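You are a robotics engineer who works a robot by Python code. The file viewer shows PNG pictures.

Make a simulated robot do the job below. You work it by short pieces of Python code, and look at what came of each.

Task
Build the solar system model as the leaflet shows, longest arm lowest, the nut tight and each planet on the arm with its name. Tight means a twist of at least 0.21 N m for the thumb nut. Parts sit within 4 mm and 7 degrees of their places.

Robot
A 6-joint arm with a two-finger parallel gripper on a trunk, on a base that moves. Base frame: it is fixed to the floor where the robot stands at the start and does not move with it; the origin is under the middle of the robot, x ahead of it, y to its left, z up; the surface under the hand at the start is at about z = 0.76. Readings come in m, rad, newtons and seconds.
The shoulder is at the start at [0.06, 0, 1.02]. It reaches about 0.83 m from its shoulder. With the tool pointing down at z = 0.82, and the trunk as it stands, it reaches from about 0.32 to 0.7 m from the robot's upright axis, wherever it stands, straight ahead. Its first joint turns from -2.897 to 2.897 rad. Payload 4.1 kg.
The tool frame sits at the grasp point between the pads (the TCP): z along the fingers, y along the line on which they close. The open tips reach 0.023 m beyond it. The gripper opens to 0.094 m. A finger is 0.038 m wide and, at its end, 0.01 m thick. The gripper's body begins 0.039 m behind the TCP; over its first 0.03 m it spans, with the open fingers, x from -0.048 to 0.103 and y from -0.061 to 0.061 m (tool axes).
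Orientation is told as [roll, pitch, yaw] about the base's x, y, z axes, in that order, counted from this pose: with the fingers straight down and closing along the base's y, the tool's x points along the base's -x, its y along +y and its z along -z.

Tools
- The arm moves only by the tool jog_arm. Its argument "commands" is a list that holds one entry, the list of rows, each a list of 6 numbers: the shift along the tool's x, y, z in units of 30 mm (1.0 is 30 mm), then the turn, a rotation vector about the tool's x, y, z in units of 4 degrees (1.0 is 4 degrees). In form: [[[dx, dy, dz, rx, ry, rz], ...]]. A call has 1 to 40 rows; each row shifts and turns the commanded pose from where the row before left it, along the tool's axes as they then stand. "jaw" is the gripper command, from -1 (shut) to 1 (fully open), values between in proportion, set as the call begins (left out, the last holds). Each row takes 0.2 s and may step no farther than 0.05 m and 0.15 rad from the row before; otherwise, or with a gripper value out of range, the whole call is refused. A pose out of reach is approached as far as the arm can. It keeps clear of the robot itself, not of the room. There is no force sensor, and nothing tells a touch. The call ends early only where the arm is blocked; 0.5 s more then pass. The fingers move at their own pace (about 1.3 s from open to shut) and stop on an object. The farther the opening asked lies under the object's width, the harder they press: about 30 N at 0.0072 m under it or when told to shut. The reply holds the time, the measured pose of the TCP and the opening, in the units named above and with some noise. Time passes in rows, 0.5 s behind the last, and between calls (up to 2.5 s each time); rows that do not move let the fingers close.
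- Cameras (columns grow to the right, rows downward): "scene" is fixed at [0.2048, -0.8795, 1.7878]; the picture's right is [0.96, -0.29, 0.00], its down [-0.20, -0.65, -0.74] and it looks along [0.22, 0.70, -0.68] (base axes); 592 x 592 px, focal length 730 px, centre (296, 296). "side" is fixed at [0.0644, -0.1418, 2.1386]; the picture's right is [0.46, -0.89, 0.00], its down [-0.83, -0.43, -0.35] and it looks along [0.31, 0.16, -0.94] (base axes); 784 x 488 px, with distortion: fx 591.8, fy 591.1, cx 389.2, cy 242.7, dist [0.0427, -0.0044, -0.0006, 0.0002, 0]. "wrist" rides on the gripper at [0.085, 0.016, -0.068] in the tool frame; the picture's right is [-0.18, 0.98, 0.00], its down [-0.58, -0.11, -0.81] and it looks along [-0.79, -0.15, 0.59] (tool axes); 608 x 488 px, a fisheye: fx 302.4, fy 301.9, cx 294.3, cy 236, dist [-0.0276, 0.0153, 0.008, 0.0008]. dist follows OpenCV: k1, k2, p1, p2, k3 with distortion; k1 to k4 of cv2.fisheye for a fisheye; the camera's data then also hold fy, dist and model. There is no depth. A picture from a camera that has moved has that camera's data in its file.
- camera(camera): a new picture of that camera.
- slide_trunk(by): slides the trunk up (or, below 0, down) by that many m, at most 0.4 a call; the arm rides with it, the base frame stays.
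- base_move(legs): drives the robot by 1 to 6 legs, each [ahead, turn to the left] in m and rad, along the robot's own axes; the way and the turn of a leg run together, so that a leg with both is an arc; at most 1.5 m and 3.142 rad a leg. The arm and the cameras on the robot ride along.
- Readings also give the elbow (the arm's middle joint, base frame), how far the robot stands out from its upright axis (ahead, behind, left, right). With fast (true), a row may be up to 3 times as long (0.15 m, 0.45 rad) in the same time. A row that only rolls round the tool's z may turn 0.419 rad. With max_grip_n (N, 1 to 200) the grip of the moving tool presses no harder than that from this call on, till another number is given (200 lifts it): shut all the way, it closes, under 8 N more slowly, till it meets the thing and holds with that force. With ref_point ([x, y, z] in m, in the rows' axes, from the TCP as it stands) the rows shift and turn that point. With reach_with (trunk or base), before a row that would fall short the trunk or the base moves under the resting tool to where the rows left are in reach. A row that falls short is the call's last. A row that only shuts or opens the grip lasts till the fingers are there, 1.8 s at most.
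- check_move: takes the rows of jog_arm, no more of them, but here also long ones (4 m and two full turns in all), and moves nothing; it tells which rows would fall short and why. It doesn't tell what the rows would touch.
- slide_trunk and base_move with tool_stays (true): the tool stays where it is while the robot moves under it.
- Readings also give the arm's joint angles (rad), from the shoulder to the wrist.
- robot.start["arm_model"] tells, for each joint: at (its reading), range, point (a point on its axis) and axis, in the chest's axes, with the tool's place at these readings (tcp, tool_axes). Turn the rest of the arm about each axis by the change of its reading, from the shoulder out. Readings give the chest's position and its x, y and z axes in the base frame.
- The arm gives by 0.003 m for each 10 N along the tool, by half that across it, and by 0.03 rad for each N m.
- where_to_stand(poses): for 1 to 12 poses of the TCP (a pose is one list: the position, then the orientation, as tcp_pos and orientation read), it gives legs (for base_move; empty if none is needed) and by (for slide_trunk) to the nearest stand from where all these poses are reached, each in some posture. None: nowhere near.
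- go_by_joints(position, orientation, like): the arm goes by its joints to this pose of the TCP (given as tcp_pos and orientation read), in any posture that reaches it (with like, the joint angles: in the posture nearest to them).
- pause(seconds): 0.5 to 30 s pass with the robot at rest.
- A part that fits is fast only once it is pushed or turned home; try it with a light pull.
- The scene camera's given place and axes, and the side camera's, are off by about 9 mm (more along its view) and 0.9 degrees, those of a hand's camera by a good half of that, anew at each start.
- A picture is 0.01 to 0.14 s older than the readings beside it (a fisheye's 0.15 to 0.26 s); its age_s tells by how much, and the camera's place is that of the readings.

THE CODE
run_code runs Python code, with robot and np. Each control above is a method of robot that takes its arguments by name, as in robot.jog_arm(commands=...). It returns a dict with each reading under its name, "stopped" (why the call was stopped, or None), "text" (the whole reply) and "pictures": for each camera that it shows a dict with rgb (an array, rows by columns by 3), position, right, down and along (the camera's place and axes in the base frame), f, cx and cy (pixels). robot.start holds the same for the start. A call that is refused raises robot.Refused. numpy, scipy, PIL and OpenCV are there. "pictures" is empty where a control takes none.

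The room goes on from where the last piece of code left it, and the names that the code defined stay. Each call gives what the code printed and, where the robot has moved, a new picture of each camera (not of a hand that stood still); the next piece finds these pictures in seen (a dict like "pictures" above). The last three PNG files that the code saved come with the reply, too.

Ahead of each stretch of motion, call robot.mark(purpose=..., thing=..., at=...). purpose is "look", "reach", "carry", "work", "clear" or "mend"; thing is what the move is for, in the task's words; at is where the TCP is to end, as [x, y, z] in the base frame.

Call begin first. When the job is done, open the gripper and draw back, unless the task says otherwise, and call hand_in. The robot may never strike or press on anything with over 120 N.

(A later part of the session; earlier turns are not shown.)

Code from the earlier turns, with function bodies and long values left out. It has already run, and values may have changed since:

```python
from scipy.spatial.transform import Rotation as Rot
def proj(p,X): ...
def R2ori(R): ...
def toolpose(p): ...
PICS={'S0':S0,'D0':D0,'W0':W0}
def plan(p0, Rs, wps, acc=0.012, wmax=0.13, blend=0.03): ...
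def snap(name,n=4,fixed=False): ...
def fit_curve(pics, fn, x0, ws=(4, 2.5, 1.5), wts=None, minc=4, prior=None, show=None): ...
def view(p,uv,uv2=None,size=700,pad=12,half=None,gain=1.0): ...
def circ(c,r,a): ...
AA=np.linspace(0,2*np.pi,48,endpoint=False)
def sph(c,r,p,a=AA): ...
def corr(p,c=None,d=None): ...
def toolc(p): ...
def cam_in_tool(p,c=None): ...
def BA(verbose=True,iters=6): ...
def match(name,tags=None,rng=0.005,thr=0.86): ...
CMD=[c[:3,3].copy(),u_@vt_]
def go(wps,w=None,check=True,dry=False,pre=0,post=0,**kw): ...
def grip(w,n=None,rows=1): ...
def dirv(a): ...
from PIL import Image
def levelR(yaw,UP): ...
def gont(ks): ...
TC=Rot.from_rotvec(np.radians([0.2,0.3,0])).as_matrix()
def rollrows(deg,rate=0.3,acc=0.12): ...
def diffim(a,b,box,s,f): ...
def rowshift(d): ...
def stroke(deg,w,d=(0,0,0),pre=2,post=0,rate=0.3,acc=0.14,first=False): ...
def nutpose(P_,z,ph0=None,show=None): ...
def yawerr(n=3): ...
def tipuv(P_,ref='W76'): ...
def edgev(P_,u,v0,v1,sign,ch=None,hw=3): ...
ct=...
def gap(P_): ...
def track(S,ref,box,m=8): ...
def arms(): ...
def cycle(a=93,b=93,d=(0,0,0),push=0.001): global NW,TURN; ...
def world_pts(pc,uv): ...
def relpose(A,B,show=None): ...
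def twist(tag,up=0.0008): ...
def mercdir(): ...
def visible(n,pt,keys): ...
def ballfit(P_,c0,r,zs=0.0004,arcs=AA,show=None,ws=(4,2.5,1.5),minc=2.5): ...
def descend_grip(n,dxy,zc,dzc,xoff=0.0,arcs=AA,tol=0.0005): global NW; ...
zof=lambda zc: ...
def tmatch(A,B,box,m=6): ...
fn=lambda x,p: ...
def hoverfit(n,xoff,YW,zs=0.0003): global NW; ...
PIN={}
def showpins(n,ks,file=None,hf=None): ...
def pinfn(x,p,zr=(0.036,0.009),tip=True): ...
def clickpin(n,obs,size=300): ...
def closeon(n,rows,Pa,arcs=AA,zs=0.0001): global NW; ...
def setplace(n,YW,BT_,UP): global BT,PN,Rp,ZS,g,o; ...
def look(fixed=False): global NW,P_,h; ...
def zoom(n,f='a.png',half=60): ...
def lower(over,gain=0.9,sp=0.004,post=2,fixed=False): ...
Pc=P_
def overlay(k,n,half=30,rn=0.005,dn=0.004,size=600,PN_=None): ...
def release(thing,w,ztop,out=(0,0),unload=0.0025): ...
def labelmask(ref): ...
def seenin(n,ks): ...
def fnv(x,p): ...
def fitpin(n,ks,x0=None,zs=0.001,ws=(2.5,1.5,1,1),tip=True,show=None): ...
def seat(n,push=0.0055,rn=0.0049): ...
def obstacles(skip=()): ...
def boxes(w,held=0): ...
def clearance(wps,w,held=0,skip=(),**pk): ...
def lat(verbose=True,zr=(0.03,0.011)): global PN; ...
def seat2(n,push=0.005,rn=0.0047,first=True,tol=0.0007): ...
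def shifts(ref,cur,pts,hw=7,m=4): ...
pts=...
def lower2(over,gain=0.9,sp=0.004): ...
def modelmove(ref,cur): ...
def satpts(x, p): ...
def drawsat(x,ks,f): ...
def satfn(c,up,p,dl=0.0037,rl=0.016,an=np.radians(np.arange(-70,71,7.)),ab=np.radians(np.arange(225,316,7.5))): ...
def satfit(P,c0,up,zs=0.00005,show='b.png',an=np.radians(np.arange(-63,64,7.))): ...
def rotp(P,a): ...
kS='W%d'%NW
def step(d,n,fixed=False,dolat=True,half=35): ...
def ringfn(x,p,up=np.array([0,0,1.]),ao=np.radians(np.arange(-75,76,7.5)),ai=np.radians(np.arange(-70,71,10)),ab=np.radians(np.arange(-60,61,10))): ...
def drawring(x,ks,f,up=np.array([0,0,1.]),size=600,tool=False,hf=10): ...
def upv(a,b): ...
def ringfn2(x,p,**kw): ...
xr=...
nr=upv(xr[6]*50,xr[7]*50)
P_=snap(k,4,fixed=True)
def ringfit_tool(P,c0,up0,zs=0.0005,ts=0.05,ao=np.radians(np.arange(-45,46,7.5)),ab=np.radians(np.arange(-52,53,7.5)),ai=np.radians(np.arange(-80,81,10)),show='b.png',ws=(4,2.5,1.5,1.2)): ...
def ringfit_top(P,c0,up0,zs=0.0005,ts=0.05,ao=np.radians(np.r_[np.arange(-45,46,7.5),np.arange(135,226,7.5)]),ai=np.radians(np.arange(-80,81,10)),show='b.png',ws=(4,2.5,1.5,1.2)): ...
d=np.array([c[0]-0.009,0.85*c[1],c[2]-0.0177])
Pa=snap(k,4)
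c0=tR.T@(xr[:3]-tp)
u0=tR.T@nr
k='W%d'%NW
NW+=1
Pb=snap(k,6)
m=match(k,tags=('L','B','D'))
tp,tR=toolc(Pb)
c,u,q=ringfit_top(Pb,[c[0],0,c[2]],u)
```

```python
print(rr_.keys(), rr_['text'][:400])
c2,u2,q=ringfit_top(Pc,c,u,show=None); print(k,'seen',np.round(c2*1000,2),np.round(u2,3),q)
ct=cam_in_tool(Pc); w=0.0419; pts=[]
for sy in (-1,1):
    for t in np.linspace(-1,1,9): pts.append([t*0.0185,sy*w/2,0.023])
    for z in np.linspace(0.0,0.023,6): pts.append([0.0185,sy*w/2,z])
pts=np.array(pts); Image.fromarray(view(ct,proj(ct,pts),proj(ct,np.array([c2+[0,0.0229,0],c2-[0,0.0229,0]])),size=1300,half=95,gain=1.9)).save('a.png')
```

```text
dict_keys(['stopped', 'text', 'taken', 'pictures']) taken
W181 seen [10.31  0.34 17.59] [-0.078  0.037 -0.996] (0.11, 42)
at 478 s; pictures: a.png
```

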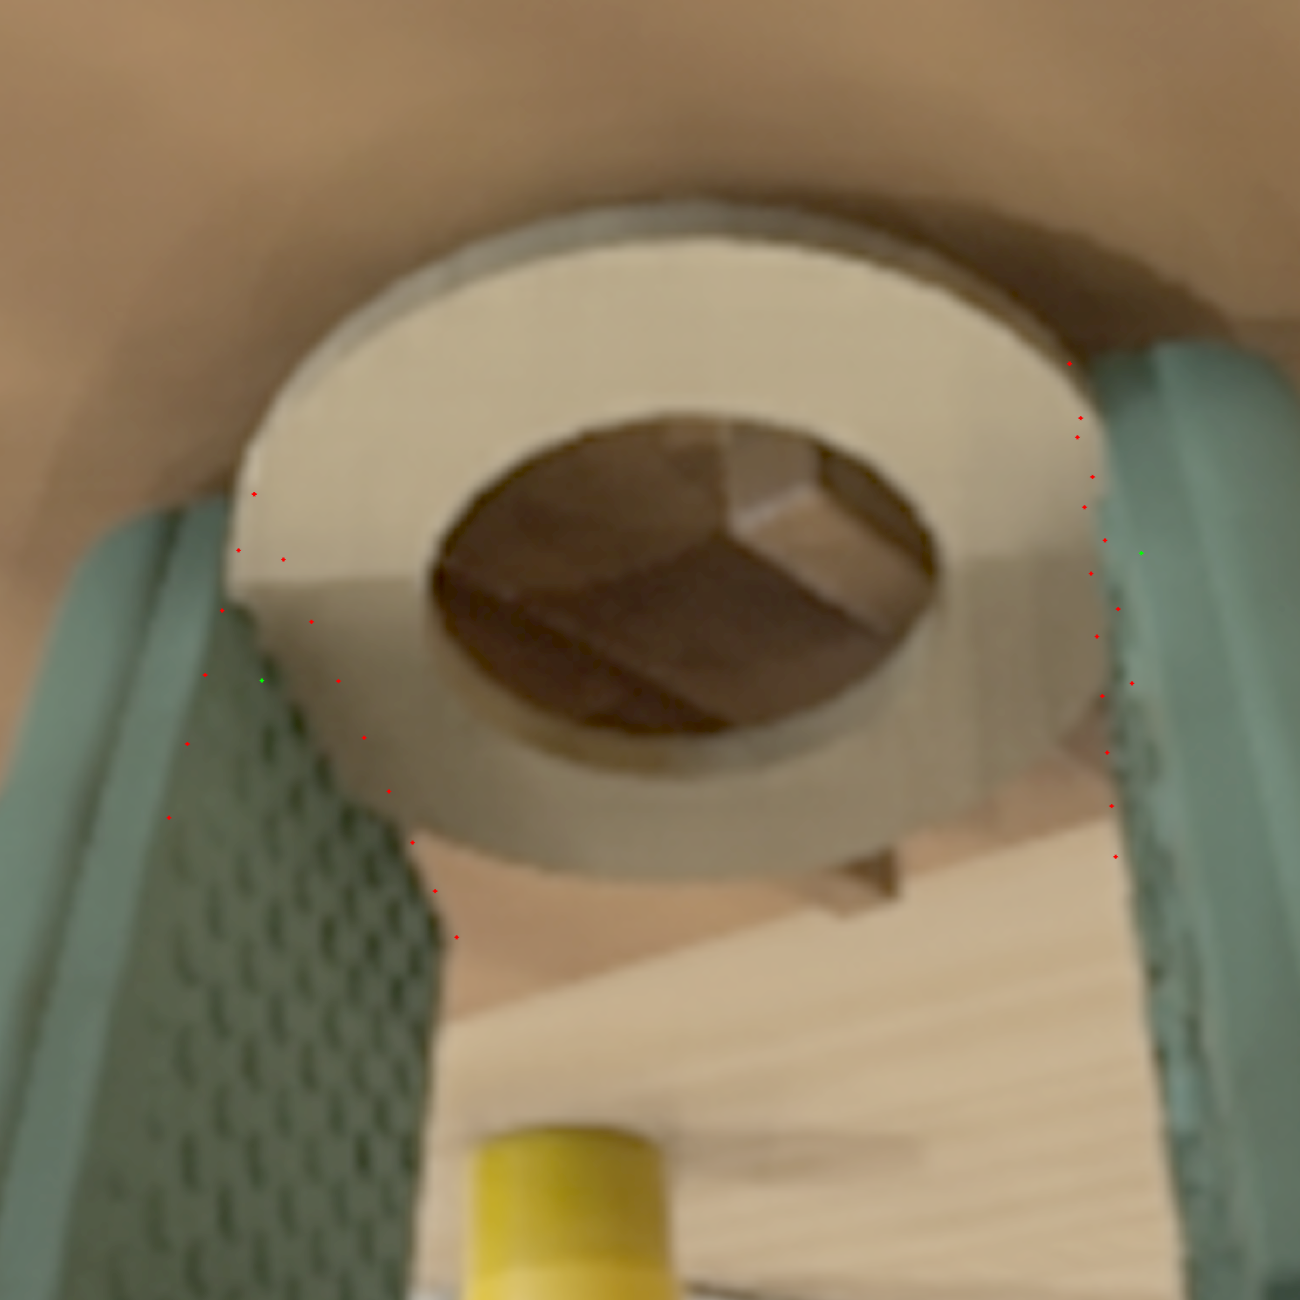

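```python
SC=PIN['saturn']+[0,0,0.013-0.0012]
robot.mark(purpose='carry',thing="Saturn's ring",at=[float(SC[0]+0.008),float(SC[1]+0.005),float(SC[2]+0.018)])
p=CMD[0].copy(); r=go([(p+0.006*nr+[0,0,0.022],None,0.009)],post=1)
k='W%d'%NW; NW+=1; Pc=snap(k,6); c2,u2,q=ringfit_top(Pc,c,u); print(k,'seen',np.round(c2*1000,2),np.round(u2,3),q)
```

```text
t 478.8 pos [ 0.5877 -0.1101  0.829 ] ori [ -0.04 -19.23 -24.75] open 0.0419 | err mm [-2.93 -0.14  2.13] deg [-0.23 -0.4   0.28] q [1.061, 0.599, 0.0, 1.958, 0.049, 0.25, -0.086] chest z 1.0195
W182 seen [10.6   0.31 17.27] [-0.085  0.035 -0.996] (0.19, 42)
at 479 s; pictures: scene, wrist, side, b.png
```

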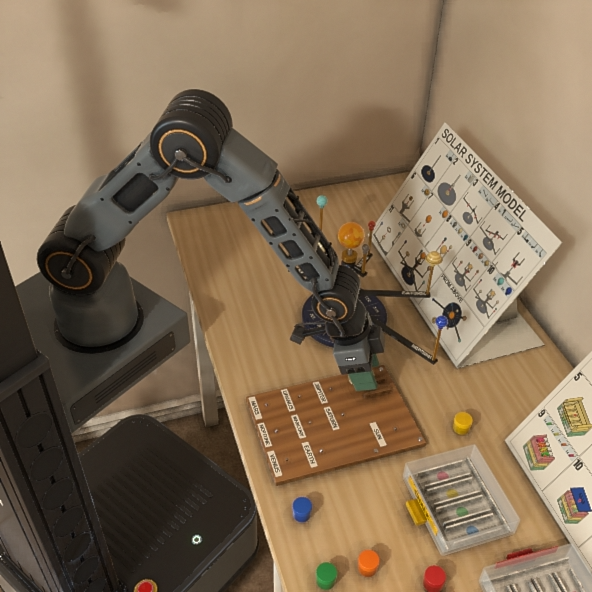

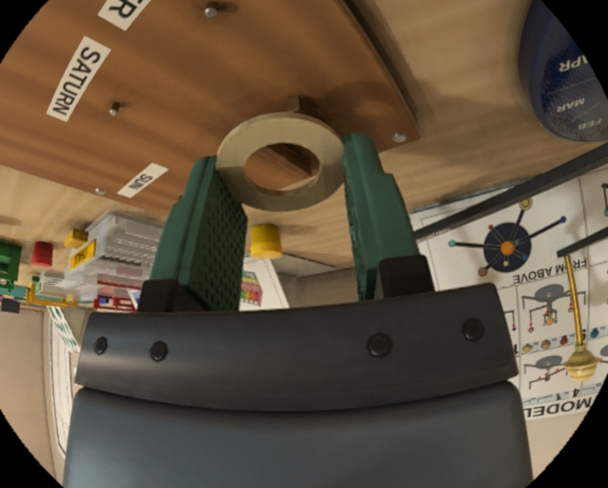

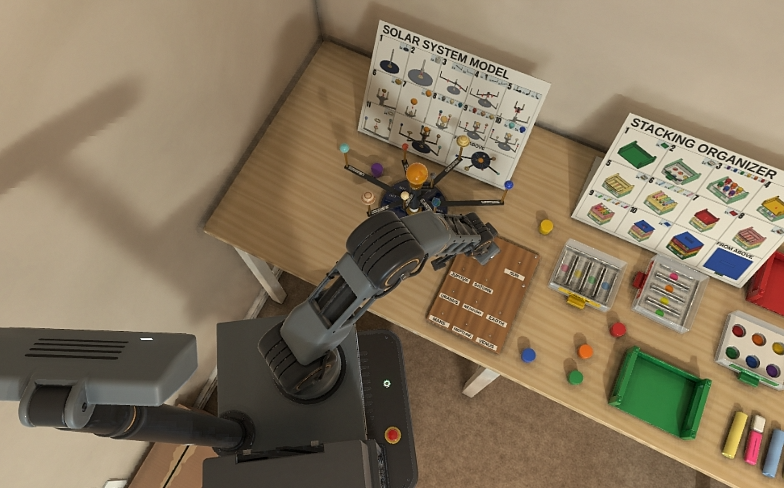

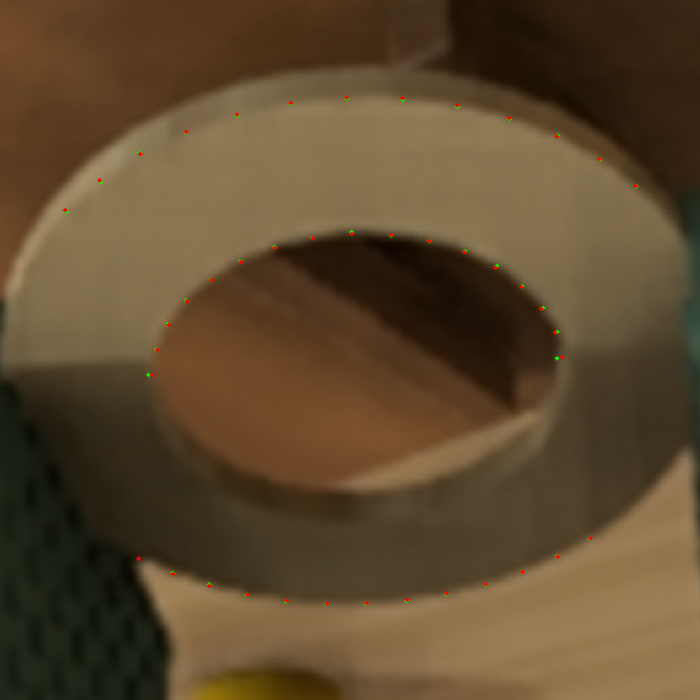

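```python
RTt=np.array([0.0103,0.0003,0.0176]); Ur=np.array([-0.08,0.036,-0.996]); Ur/=np.linalg.norm(Ur); Pr0=Pc
Z=np.array([0,0,1.])
xs_,q=fit_curve([PICS[kS]],lambda x,p: satfn(x,Z,p),SC,ws=(3,2,1.2),minc=2,prior=[1,1,0.00005],show='a.png'); print(np.round(xs_,5),q,np.round(SC,5))
Rp=TC@levelR(35,Ur); o=Rp@RTt; print(np.degrees(R2ori(Rp)),o)
hov=SC+[0,0,0.025]-o+np.array([0.0025,-0.0005,-0.003])
wps=[(np.array([0.585,-0.115,0.90]),None,0.035,0.03),(np.array([0.66,-0.085,0.985]),Rot.from_matrix(Rp).as_matrix()@Rot.from_euler('z',15,degrees=True).as_matrix(),0.04,0.05),(hov+[-0.012,-0.012,0.012],Rp,0.035,0.012),(hov,Rp,0.015)]
print(np.degrees(R2ori(wps[1][1])))
_b=boxes
def boxes(w,held=0):
    B=_b(w); 
    if held: B.append(('ring',[0.0103-0.023,-0.023,0.015],[0.0103+0.023,0.023,0.023]))
    return B
clearance(wps,0.042,1)
print(robot.check_move(commands=[plan(CMD[0],CMD[1],wps+[(hov+[0.003,0,-0.03],Rp,0.015)])[0]])['text'])
```

```text
[0.7719 0.0303 0.9246] (0.26, 26) [0.7708 0.0296 0.9246]
[ 2.4068 -4.4576 34.8905] [-0.0079 -0.0042 -0.0183]
[ 3.4789 -3.6831 19.8723]
17 rows; nearest: [((-0.0007, 16), ('ring', 'saturn')), ((0.0086, 16), ('finger', 'saturn')), ((0.044, 0), ('body', 'earth')), ((0.0464, 10), ('finger', 'neptune')), ((0.0541, 10), ('ring', 'neptune')), ((0.0563, 0), ('box', 'earth'))]
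every row is in reach
at 479 s; pictures: scene, wrist, side, a.png
```

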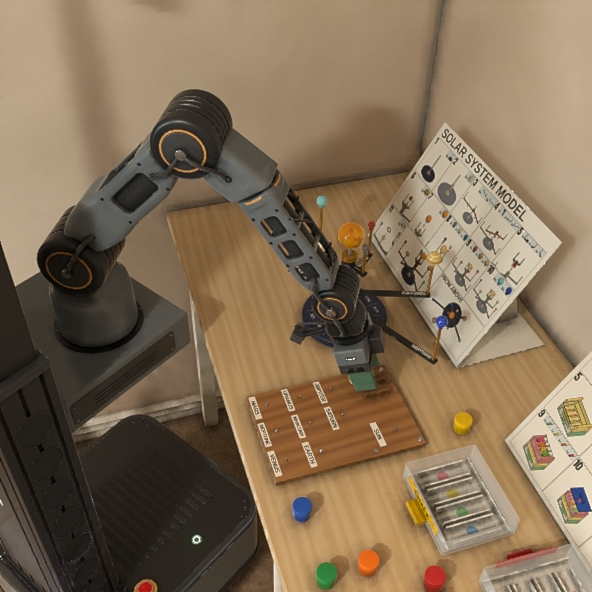

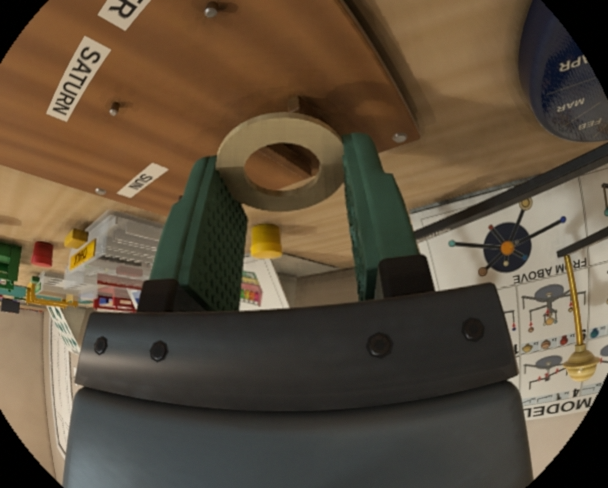

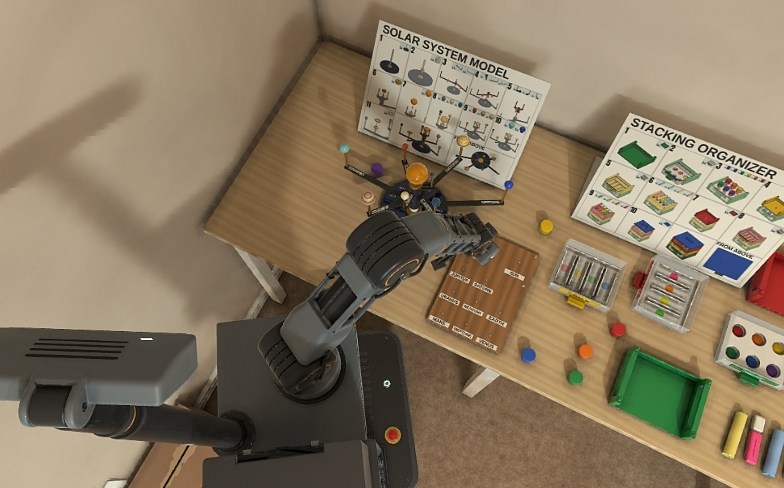

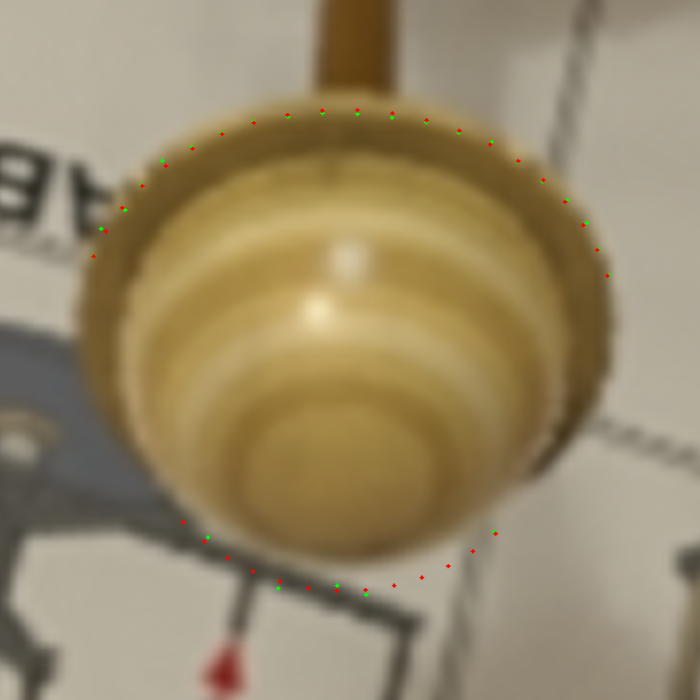

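```python
r=go(wps,post=2)
def lookring(fixed=False,f='a.png'):
    global NW,P_,hr,ur
    k='W%d'%NW; NW+=1; P_=snap(k,4,fixed=fixed); m=match(k,tags=('L','B','D')); BA(0,3); tp,tR=toolc(P_); hr=tp+tR@RTt; ur=tR@Ur
    print(k,m,'ring off Saturn mm',np.round((hr-SC)*1000,2),'tilt',np.round(np.degrees(ur[:2]),2),'kin',np.round((toolpose(P_)[0]-tp)*1000,1))
    pc=corr(P_); e1=np.cross(ur,[0,1,0.]); e1/=np.linalg.norm(e1); e2=np.cross(ur,e1); N=np.cos(AA)[:,None]*e1+np.sin(AA)[:,None]*e2
    a=np.vstack([hr+0.0229*N,hr+0.0131*N]); b_=np.vstack([sph(SC,0.013,pc,AA)[0],circ(SC-[0,0,0.0023],0.016,AA)[0],[SC-[0,0,z]+s*0.0028*np.append(dirv(115),0) for z in (0.03,0.04,0.05) for s in (-1,1)]])
    Image.fromarray(view(pc,proj(pc,a),proj(pc,b_),size=1200,half=85,gain=1.4)).save(f); return k
k=lookring(True)
```

```text
t 482.7 pos [0.778  0.0334 0.9673] ori [ 1.87 -4.32 34.94] open 0.0419 | err mm [-3.18  0.06  2.39] deg [-0.52 -0.19  0.01] q [0.726, 0.977, 0.0, 0.764, 0.079, 1.367, -0.763] chest z 1.0195
W183 13 ring off Saturn mm [-0.19 -0.64 24.43] tilt [0.08 0.33] kin [-0.4  0.  -0. ]
at 483 s; pictures: scene, wrist, side, a.png
```

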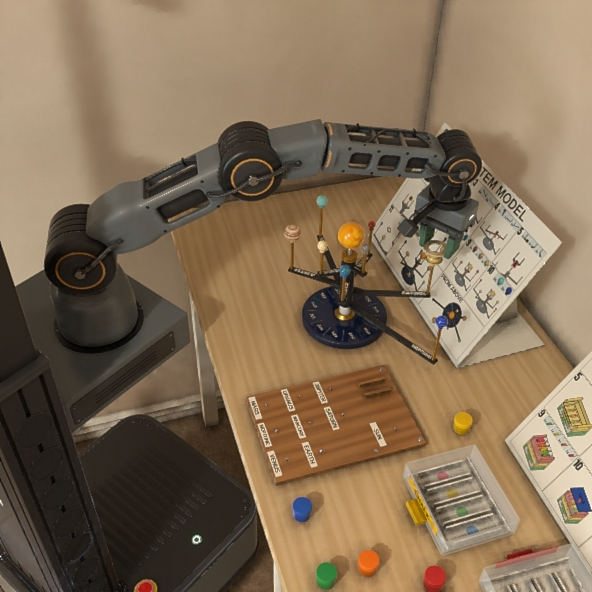

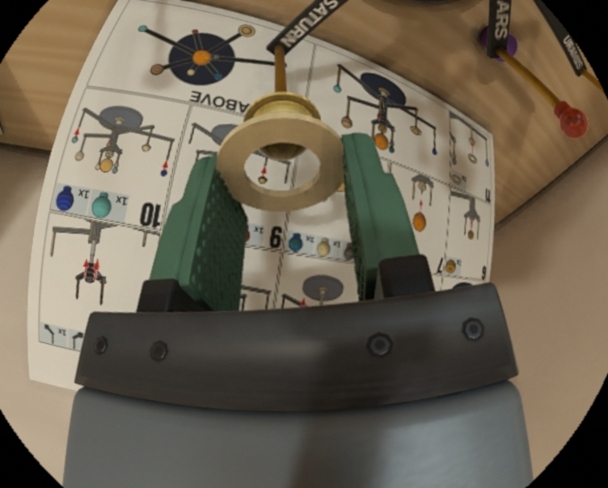

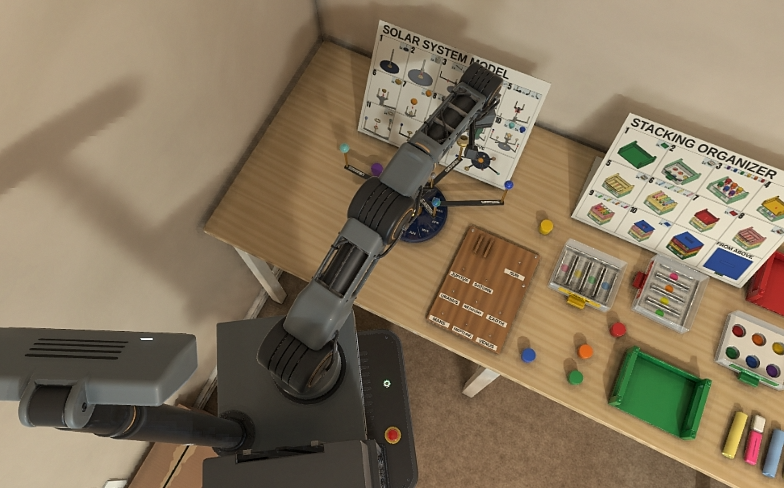

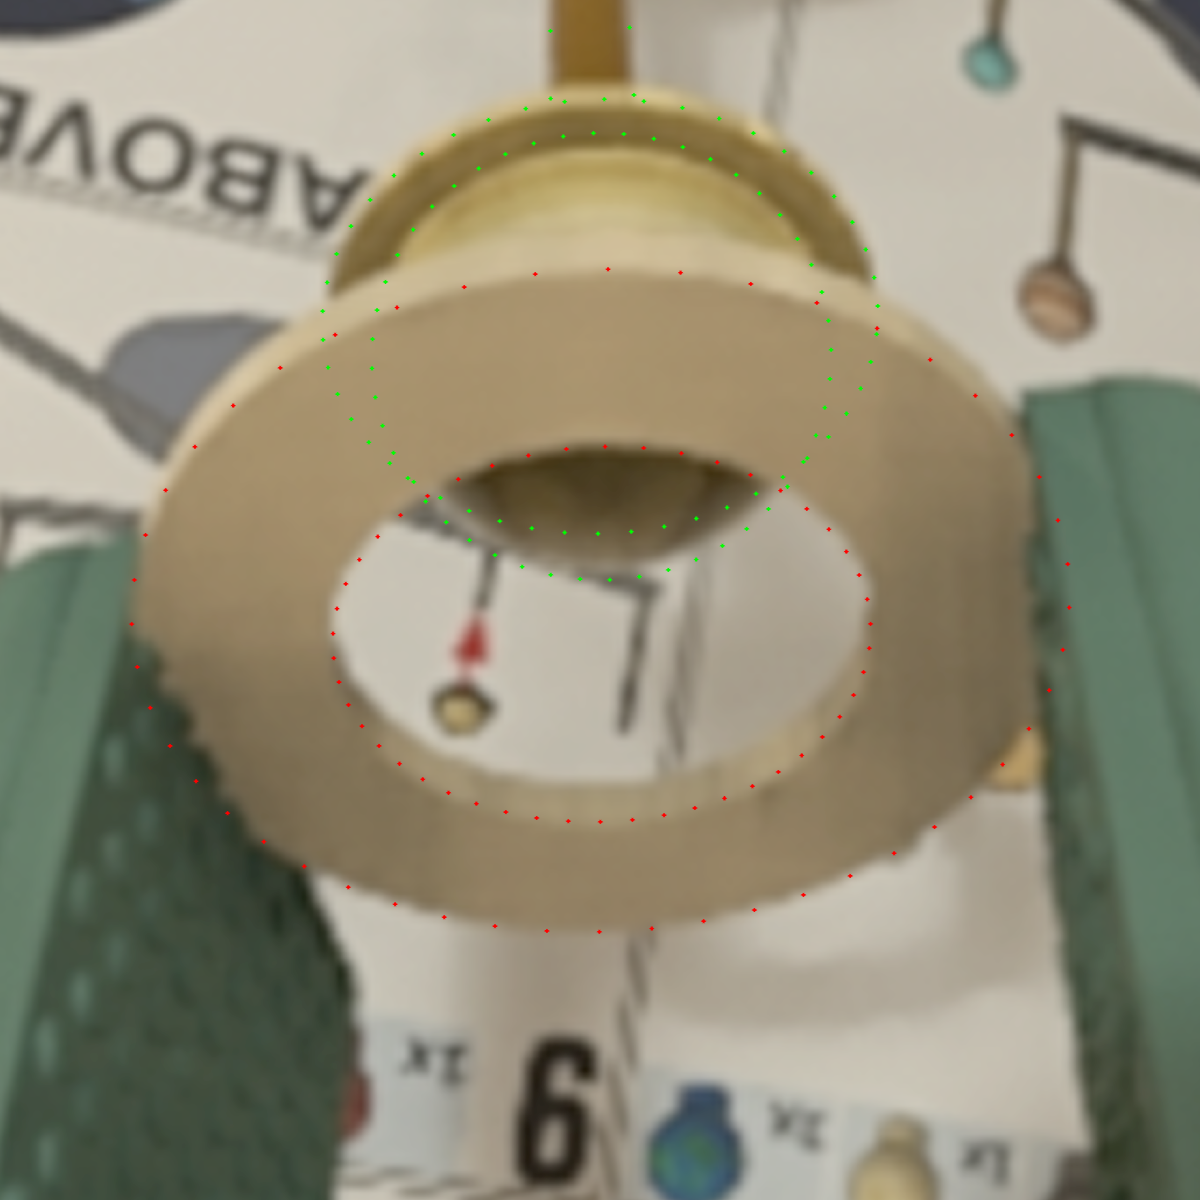

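```python
p=CMD[0].copy(); p[:2]-=0.7*(hr-SC)[:2]; p[2]+=0.0085-(hr-SC)[2]
r=go([(p,None,0.005)],post=2); k=lookring()
```

```text
t 484.0 pos [0.7798 0.0341 0.9519] ori [ 1.86 -4.41 34.91] open 0.0419 | err mm [-1.5   0.31  2.86] deg [-0.47 -0.27 -0.03] q [0.726, 0.988, 0.0, 0.789, 0.079, 1.332, -0.764] chest z 1.0195
W184 13 ring off Saturn mm [1.07 0.1  9.35] tilt [0.06 0.27] kin [ 0.1  0.  -0.4]
at 484 s; pictures: scene, wrist, side, a.png
```

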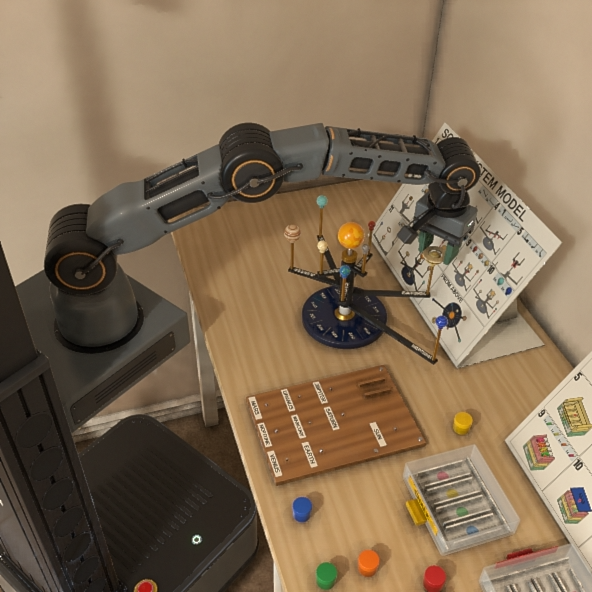

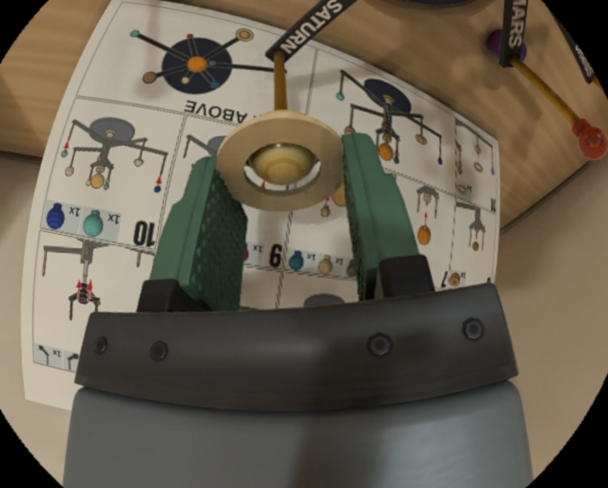

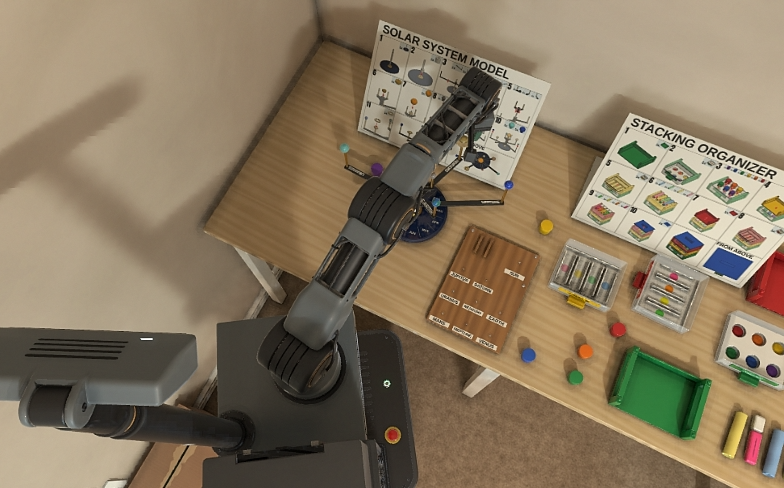

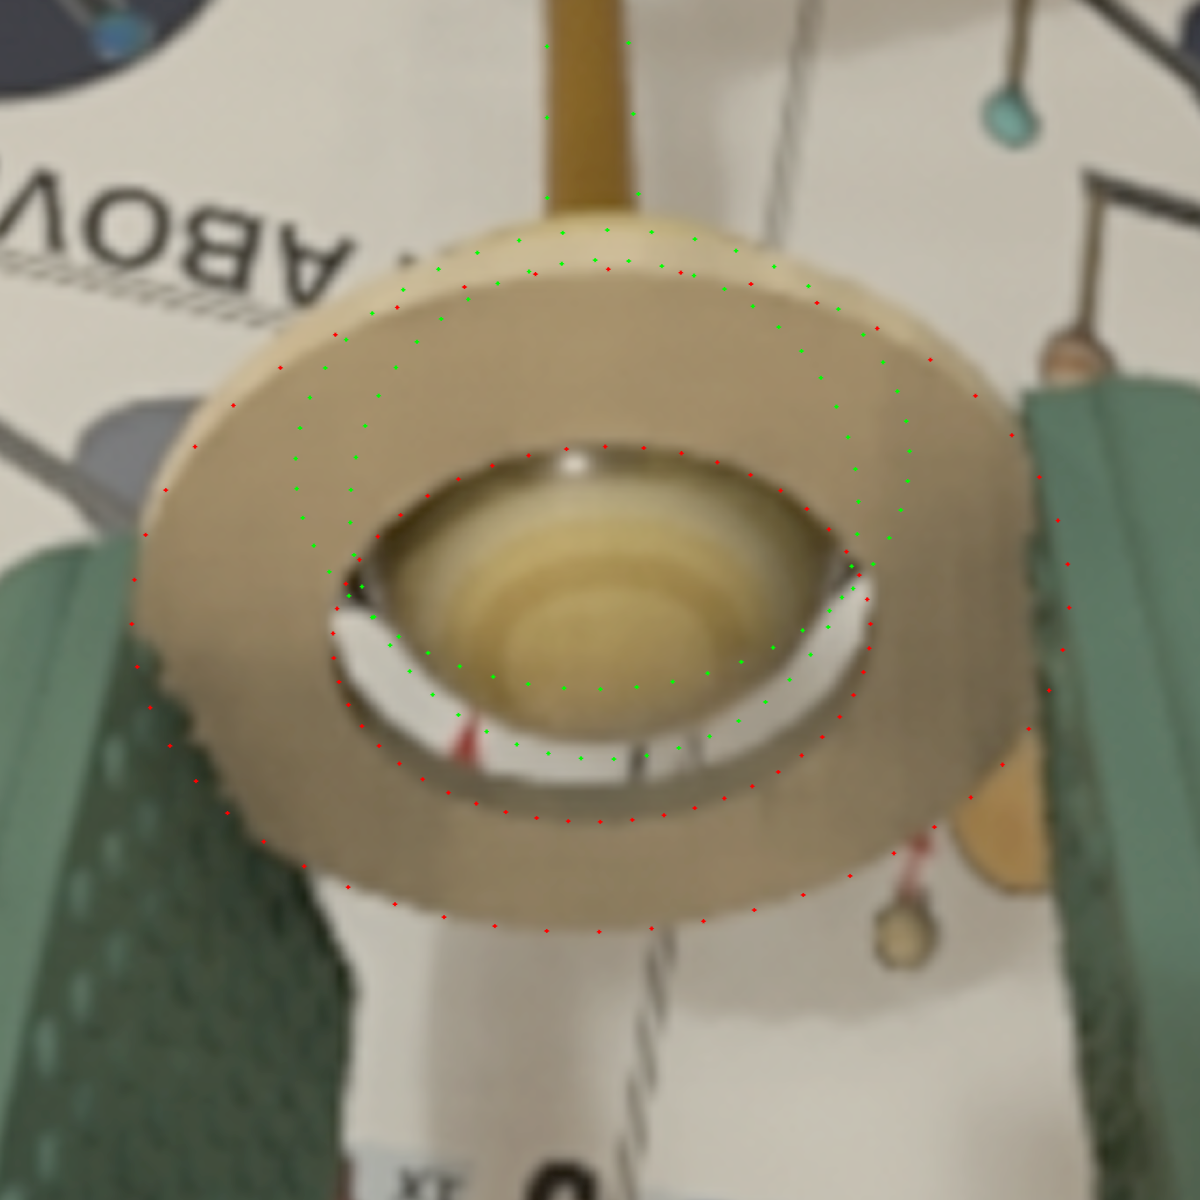

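```python
p=CMD[0].copy(); p[:2]-=0.7*(hr-SC)[:2]; p[2]+=0.002-(hr-SC)[2]+0.0003
r=go([(p,None,0.003)],post=2); k=lookring(True); modelmove(PICS['S183'],PICS['S'+k[1:]])
```

```text
t 485.1 pos [0.7792 0.0348 0.9461] ori [ 1.85 -4.32 34.85] open 0.0419 | err mm [-1.39  1.04  4.17] deg [-0.53 -0.2  -0.08] q [0.726, 0.986, 0.0, 0.81, 0.08, 1.311, -0.766] chest z 1.0195
W185 13 ring off Saturn mm [0.12 0.4  2.73] tilt [0.15 0.36] kin [0.4 0.4 0.5]
   model px {'neptune': (0.0, 0.0, 1.0), 'uranus': (0.0, 0.0, 1.0), 'jupiter': (0.0, 0.0, 1.0), 'saturn': (0.0, 0.0, 1.0), 'sun': (0.0, 0.0, 1.0), 'dial': (0.0, 0.0, 1.0)}
at 485 s; pictures: scene, wrist, side, a.png
```

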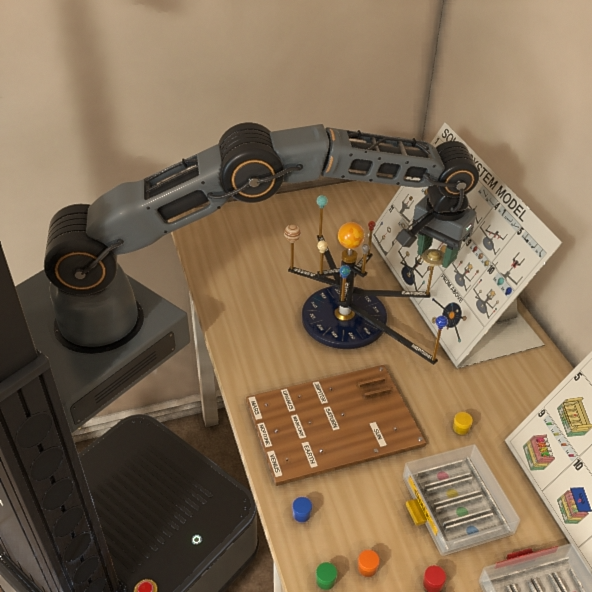

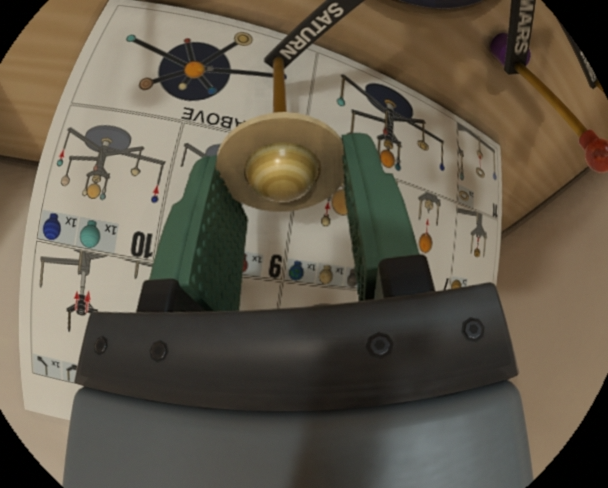

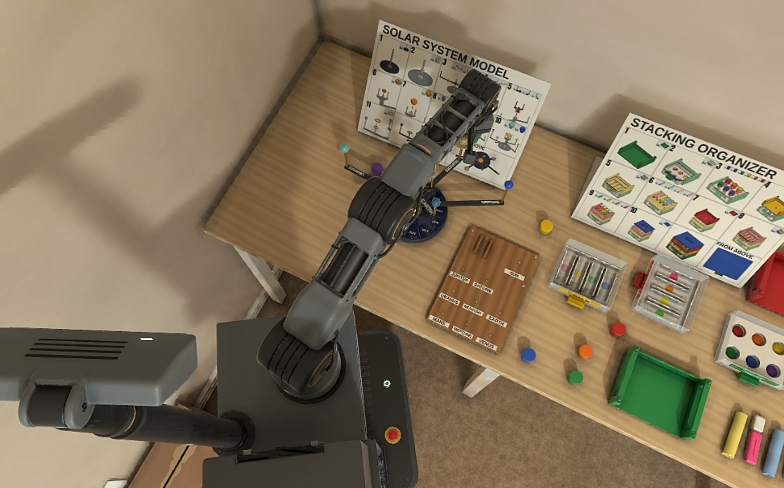

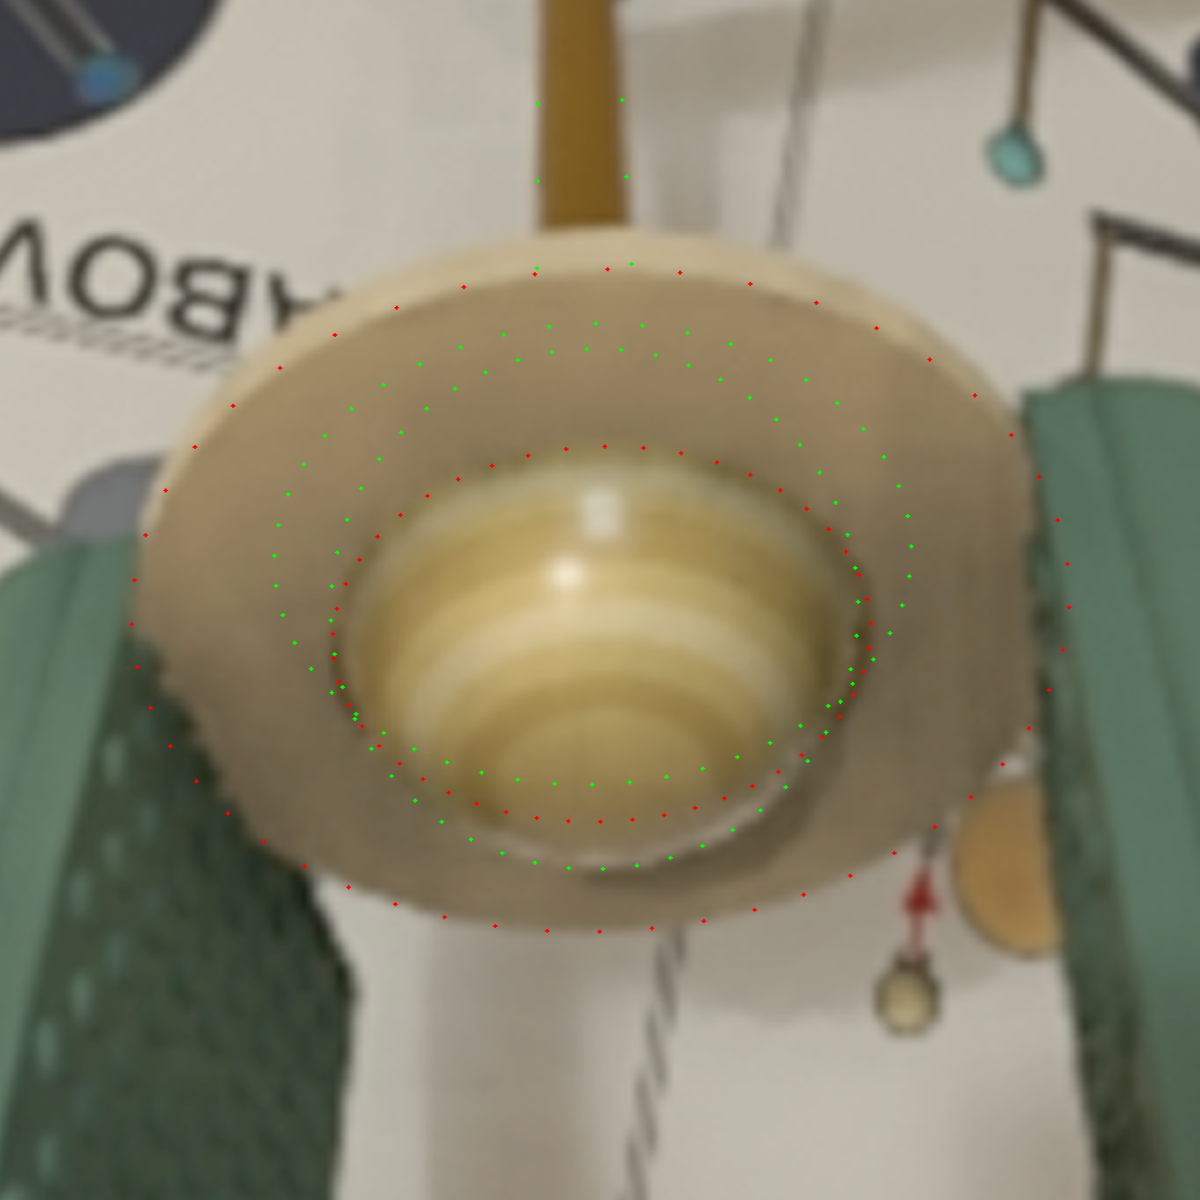

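```python
p=CMD[0].copy(); p+=np.array([0,-0.0002,-0.0024])
r=go([(p,None,0.002)],post=2); k=lookring(True); modelmove(PICS['S183'],PICS['S'+k[1:]])
c3,u3,q=ringfit_top(P_,RTt,Ur,show=None,ai=np.zeros(0),zs=0.0001); print(np.round(c3*1000,2),np.round(u3,3),q)
```

```text
t 486.0 pos [0.7788 0.0333 0.9438] ori [ 2.   -4.43 34.88] open 0.0419 | err mm [-1.8  -0.21  4.21] deg [-0.35 -0.21 -0.04] q [0.726, 0.99, 0.0, 0.812, 0.08, 1.307, -0.766] chest z 1.0195
W186 13 ring off Saturn mm [ 0.31 -0.04  0.66] tilt [0.09 0.22] kin [-0.2 -0.6  0.2]
   model px {'neptune': (0.0, 0.0, 1.0), 'uranus': (0.0, 0.0, 1.0), 'jupiter': (0.0, 0.0, 1.0), 'saturn': (0.0, 0.0, 1.0), 'sun': (0.0, 0.0, 1.0), 'dial': (0.0, 0.0, 1.0)}
[10.26  0.28 17.6 ] [-0.085  0.037 -0.996] (0.03, 24)
at 486 s; pictures: scene, wrist, side, a.png
```

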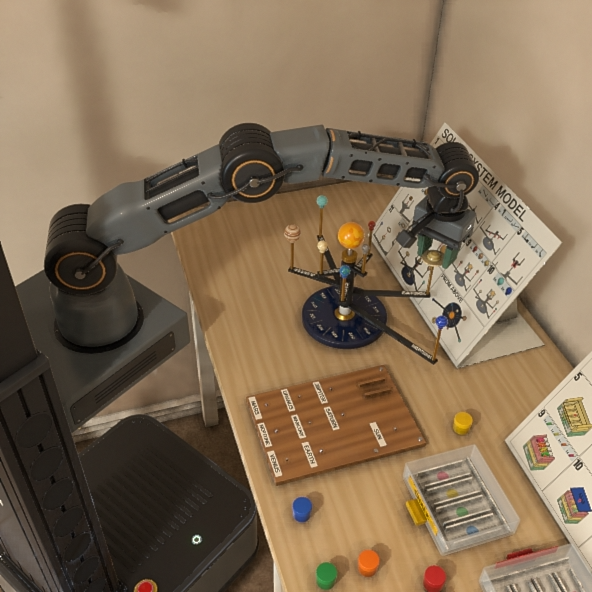

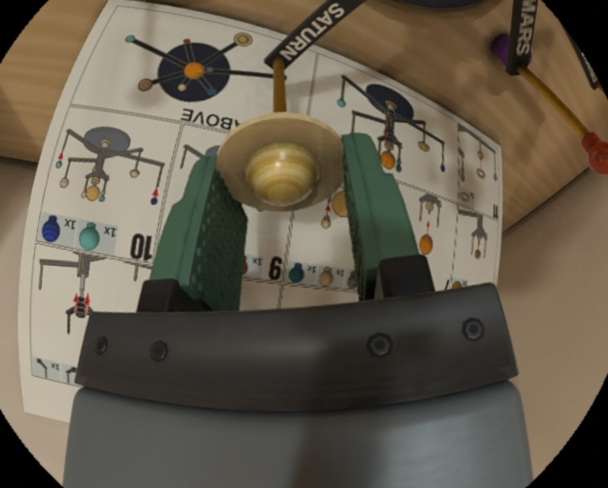

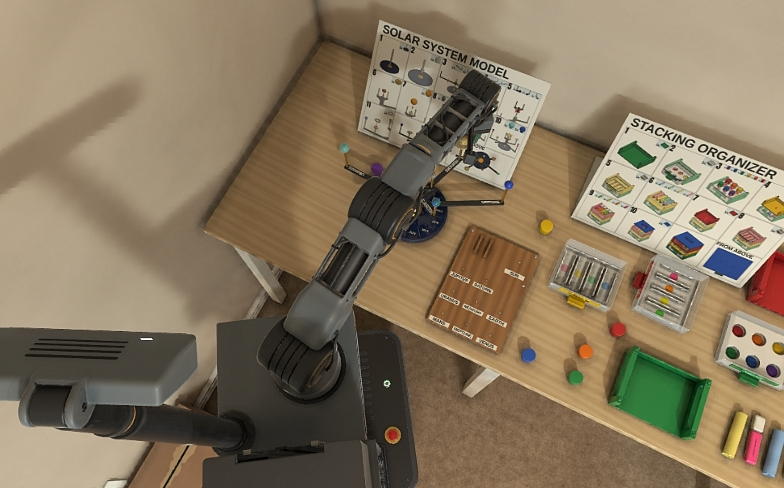

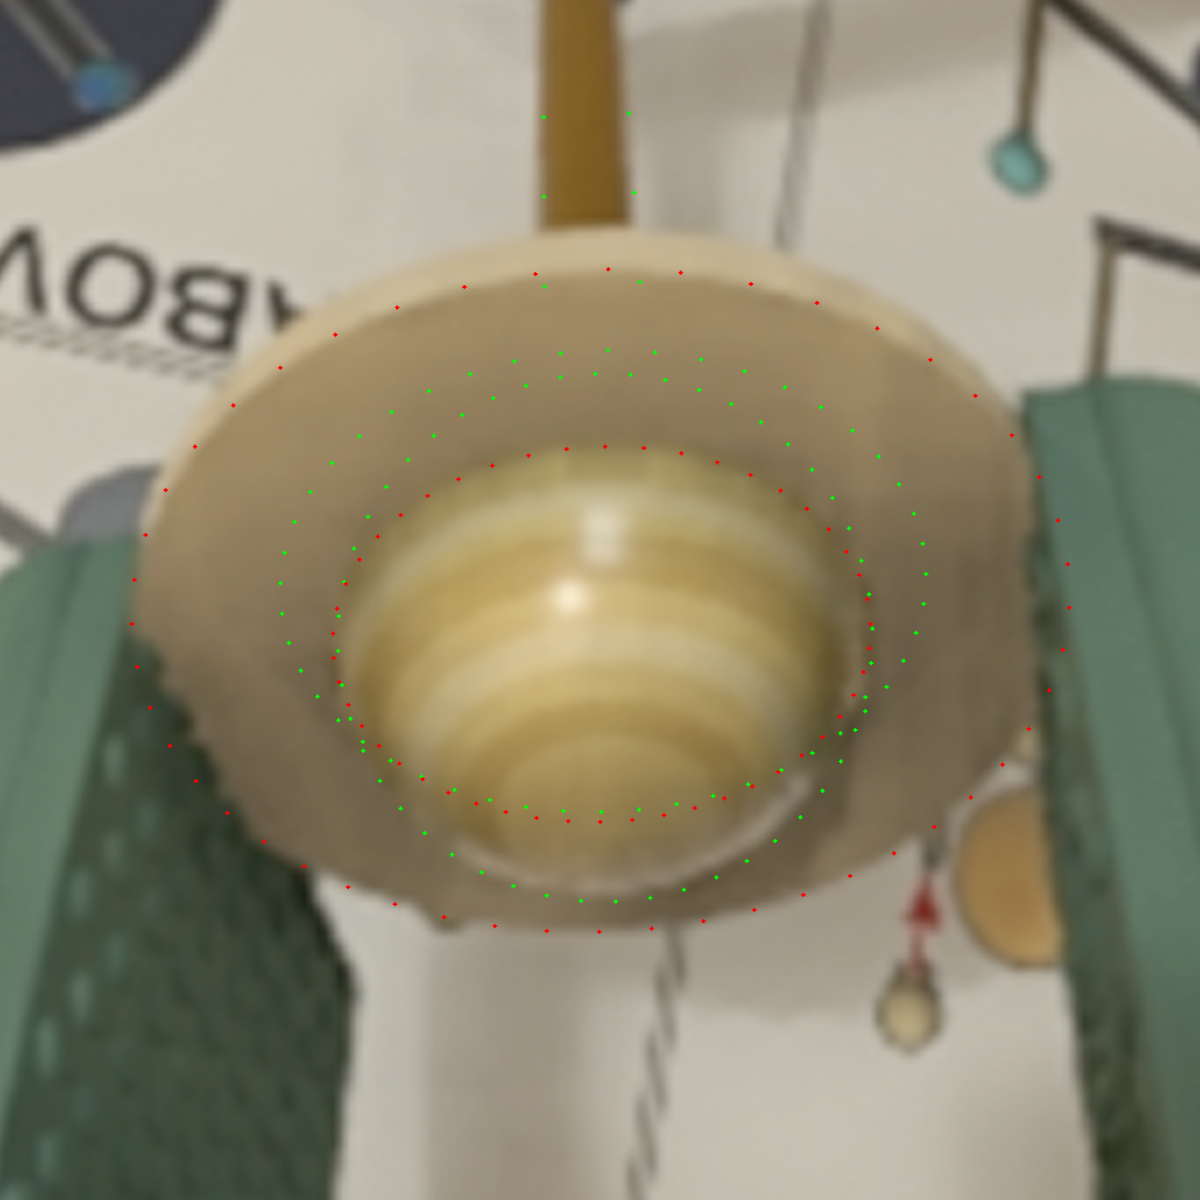

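```python
p=CMD[0].copy(); p+=np.array([0,0,-0.0017])
r=go([(p,None,0.002)],post=2); k=lookring(True); modelmove(PICS['S183'],PICS['S'+k[1:]])
c3,u3,q=ringfit_top(P_,RTt,Ur,show=None,ai=np.zeros(0),zs=0.0001); print(np.round(c3*1000,2),np.round(u3,3),q)
print('dome shift px',track(P_,PICS['W186'],(262,176,302,202),4),track(PICS['W186'],PICS['W185'],(262,174,302,199),5))
```

```text
t 486.9 pos [0.7788 0.0331 0.9436] ori [ 1.97 -4.46 34.88] open 0.0419 | err mm [-1.76 -0.41  5.76] deg [-0.36 -0.25 -0.04] q [0.726, 0.99, 0.0, 0.812, 0.08, 1.306, -0.768] chest z 1.0196
W187 13 ring off Saturn mm [ 0.31 -0.27  0.5 ] tilt [0.05 0.23] kin [-0.1 -0.6  0.2]
   model px {'neptune': (0.0, 0.0, 1.0), 'uranus': (0.0, 0.0, 1.0), 'jupiter': (0.125, 0.0, 0.99), 'saturn': (0.0, 0.0, 0.99), 'sun': (0.0, 0.0, 1.0), 'dial': (0.0, 0.0, 1.0)}
[10.29  0.29 17.61] [-0.085  0.037 -0.996] (0.06, 24)
dome shift px (0.5, 0.25, 0.99) (-0.375, 3.5, 0.98)
at 487 s; pictures: scene, wrist, side, a.png
```

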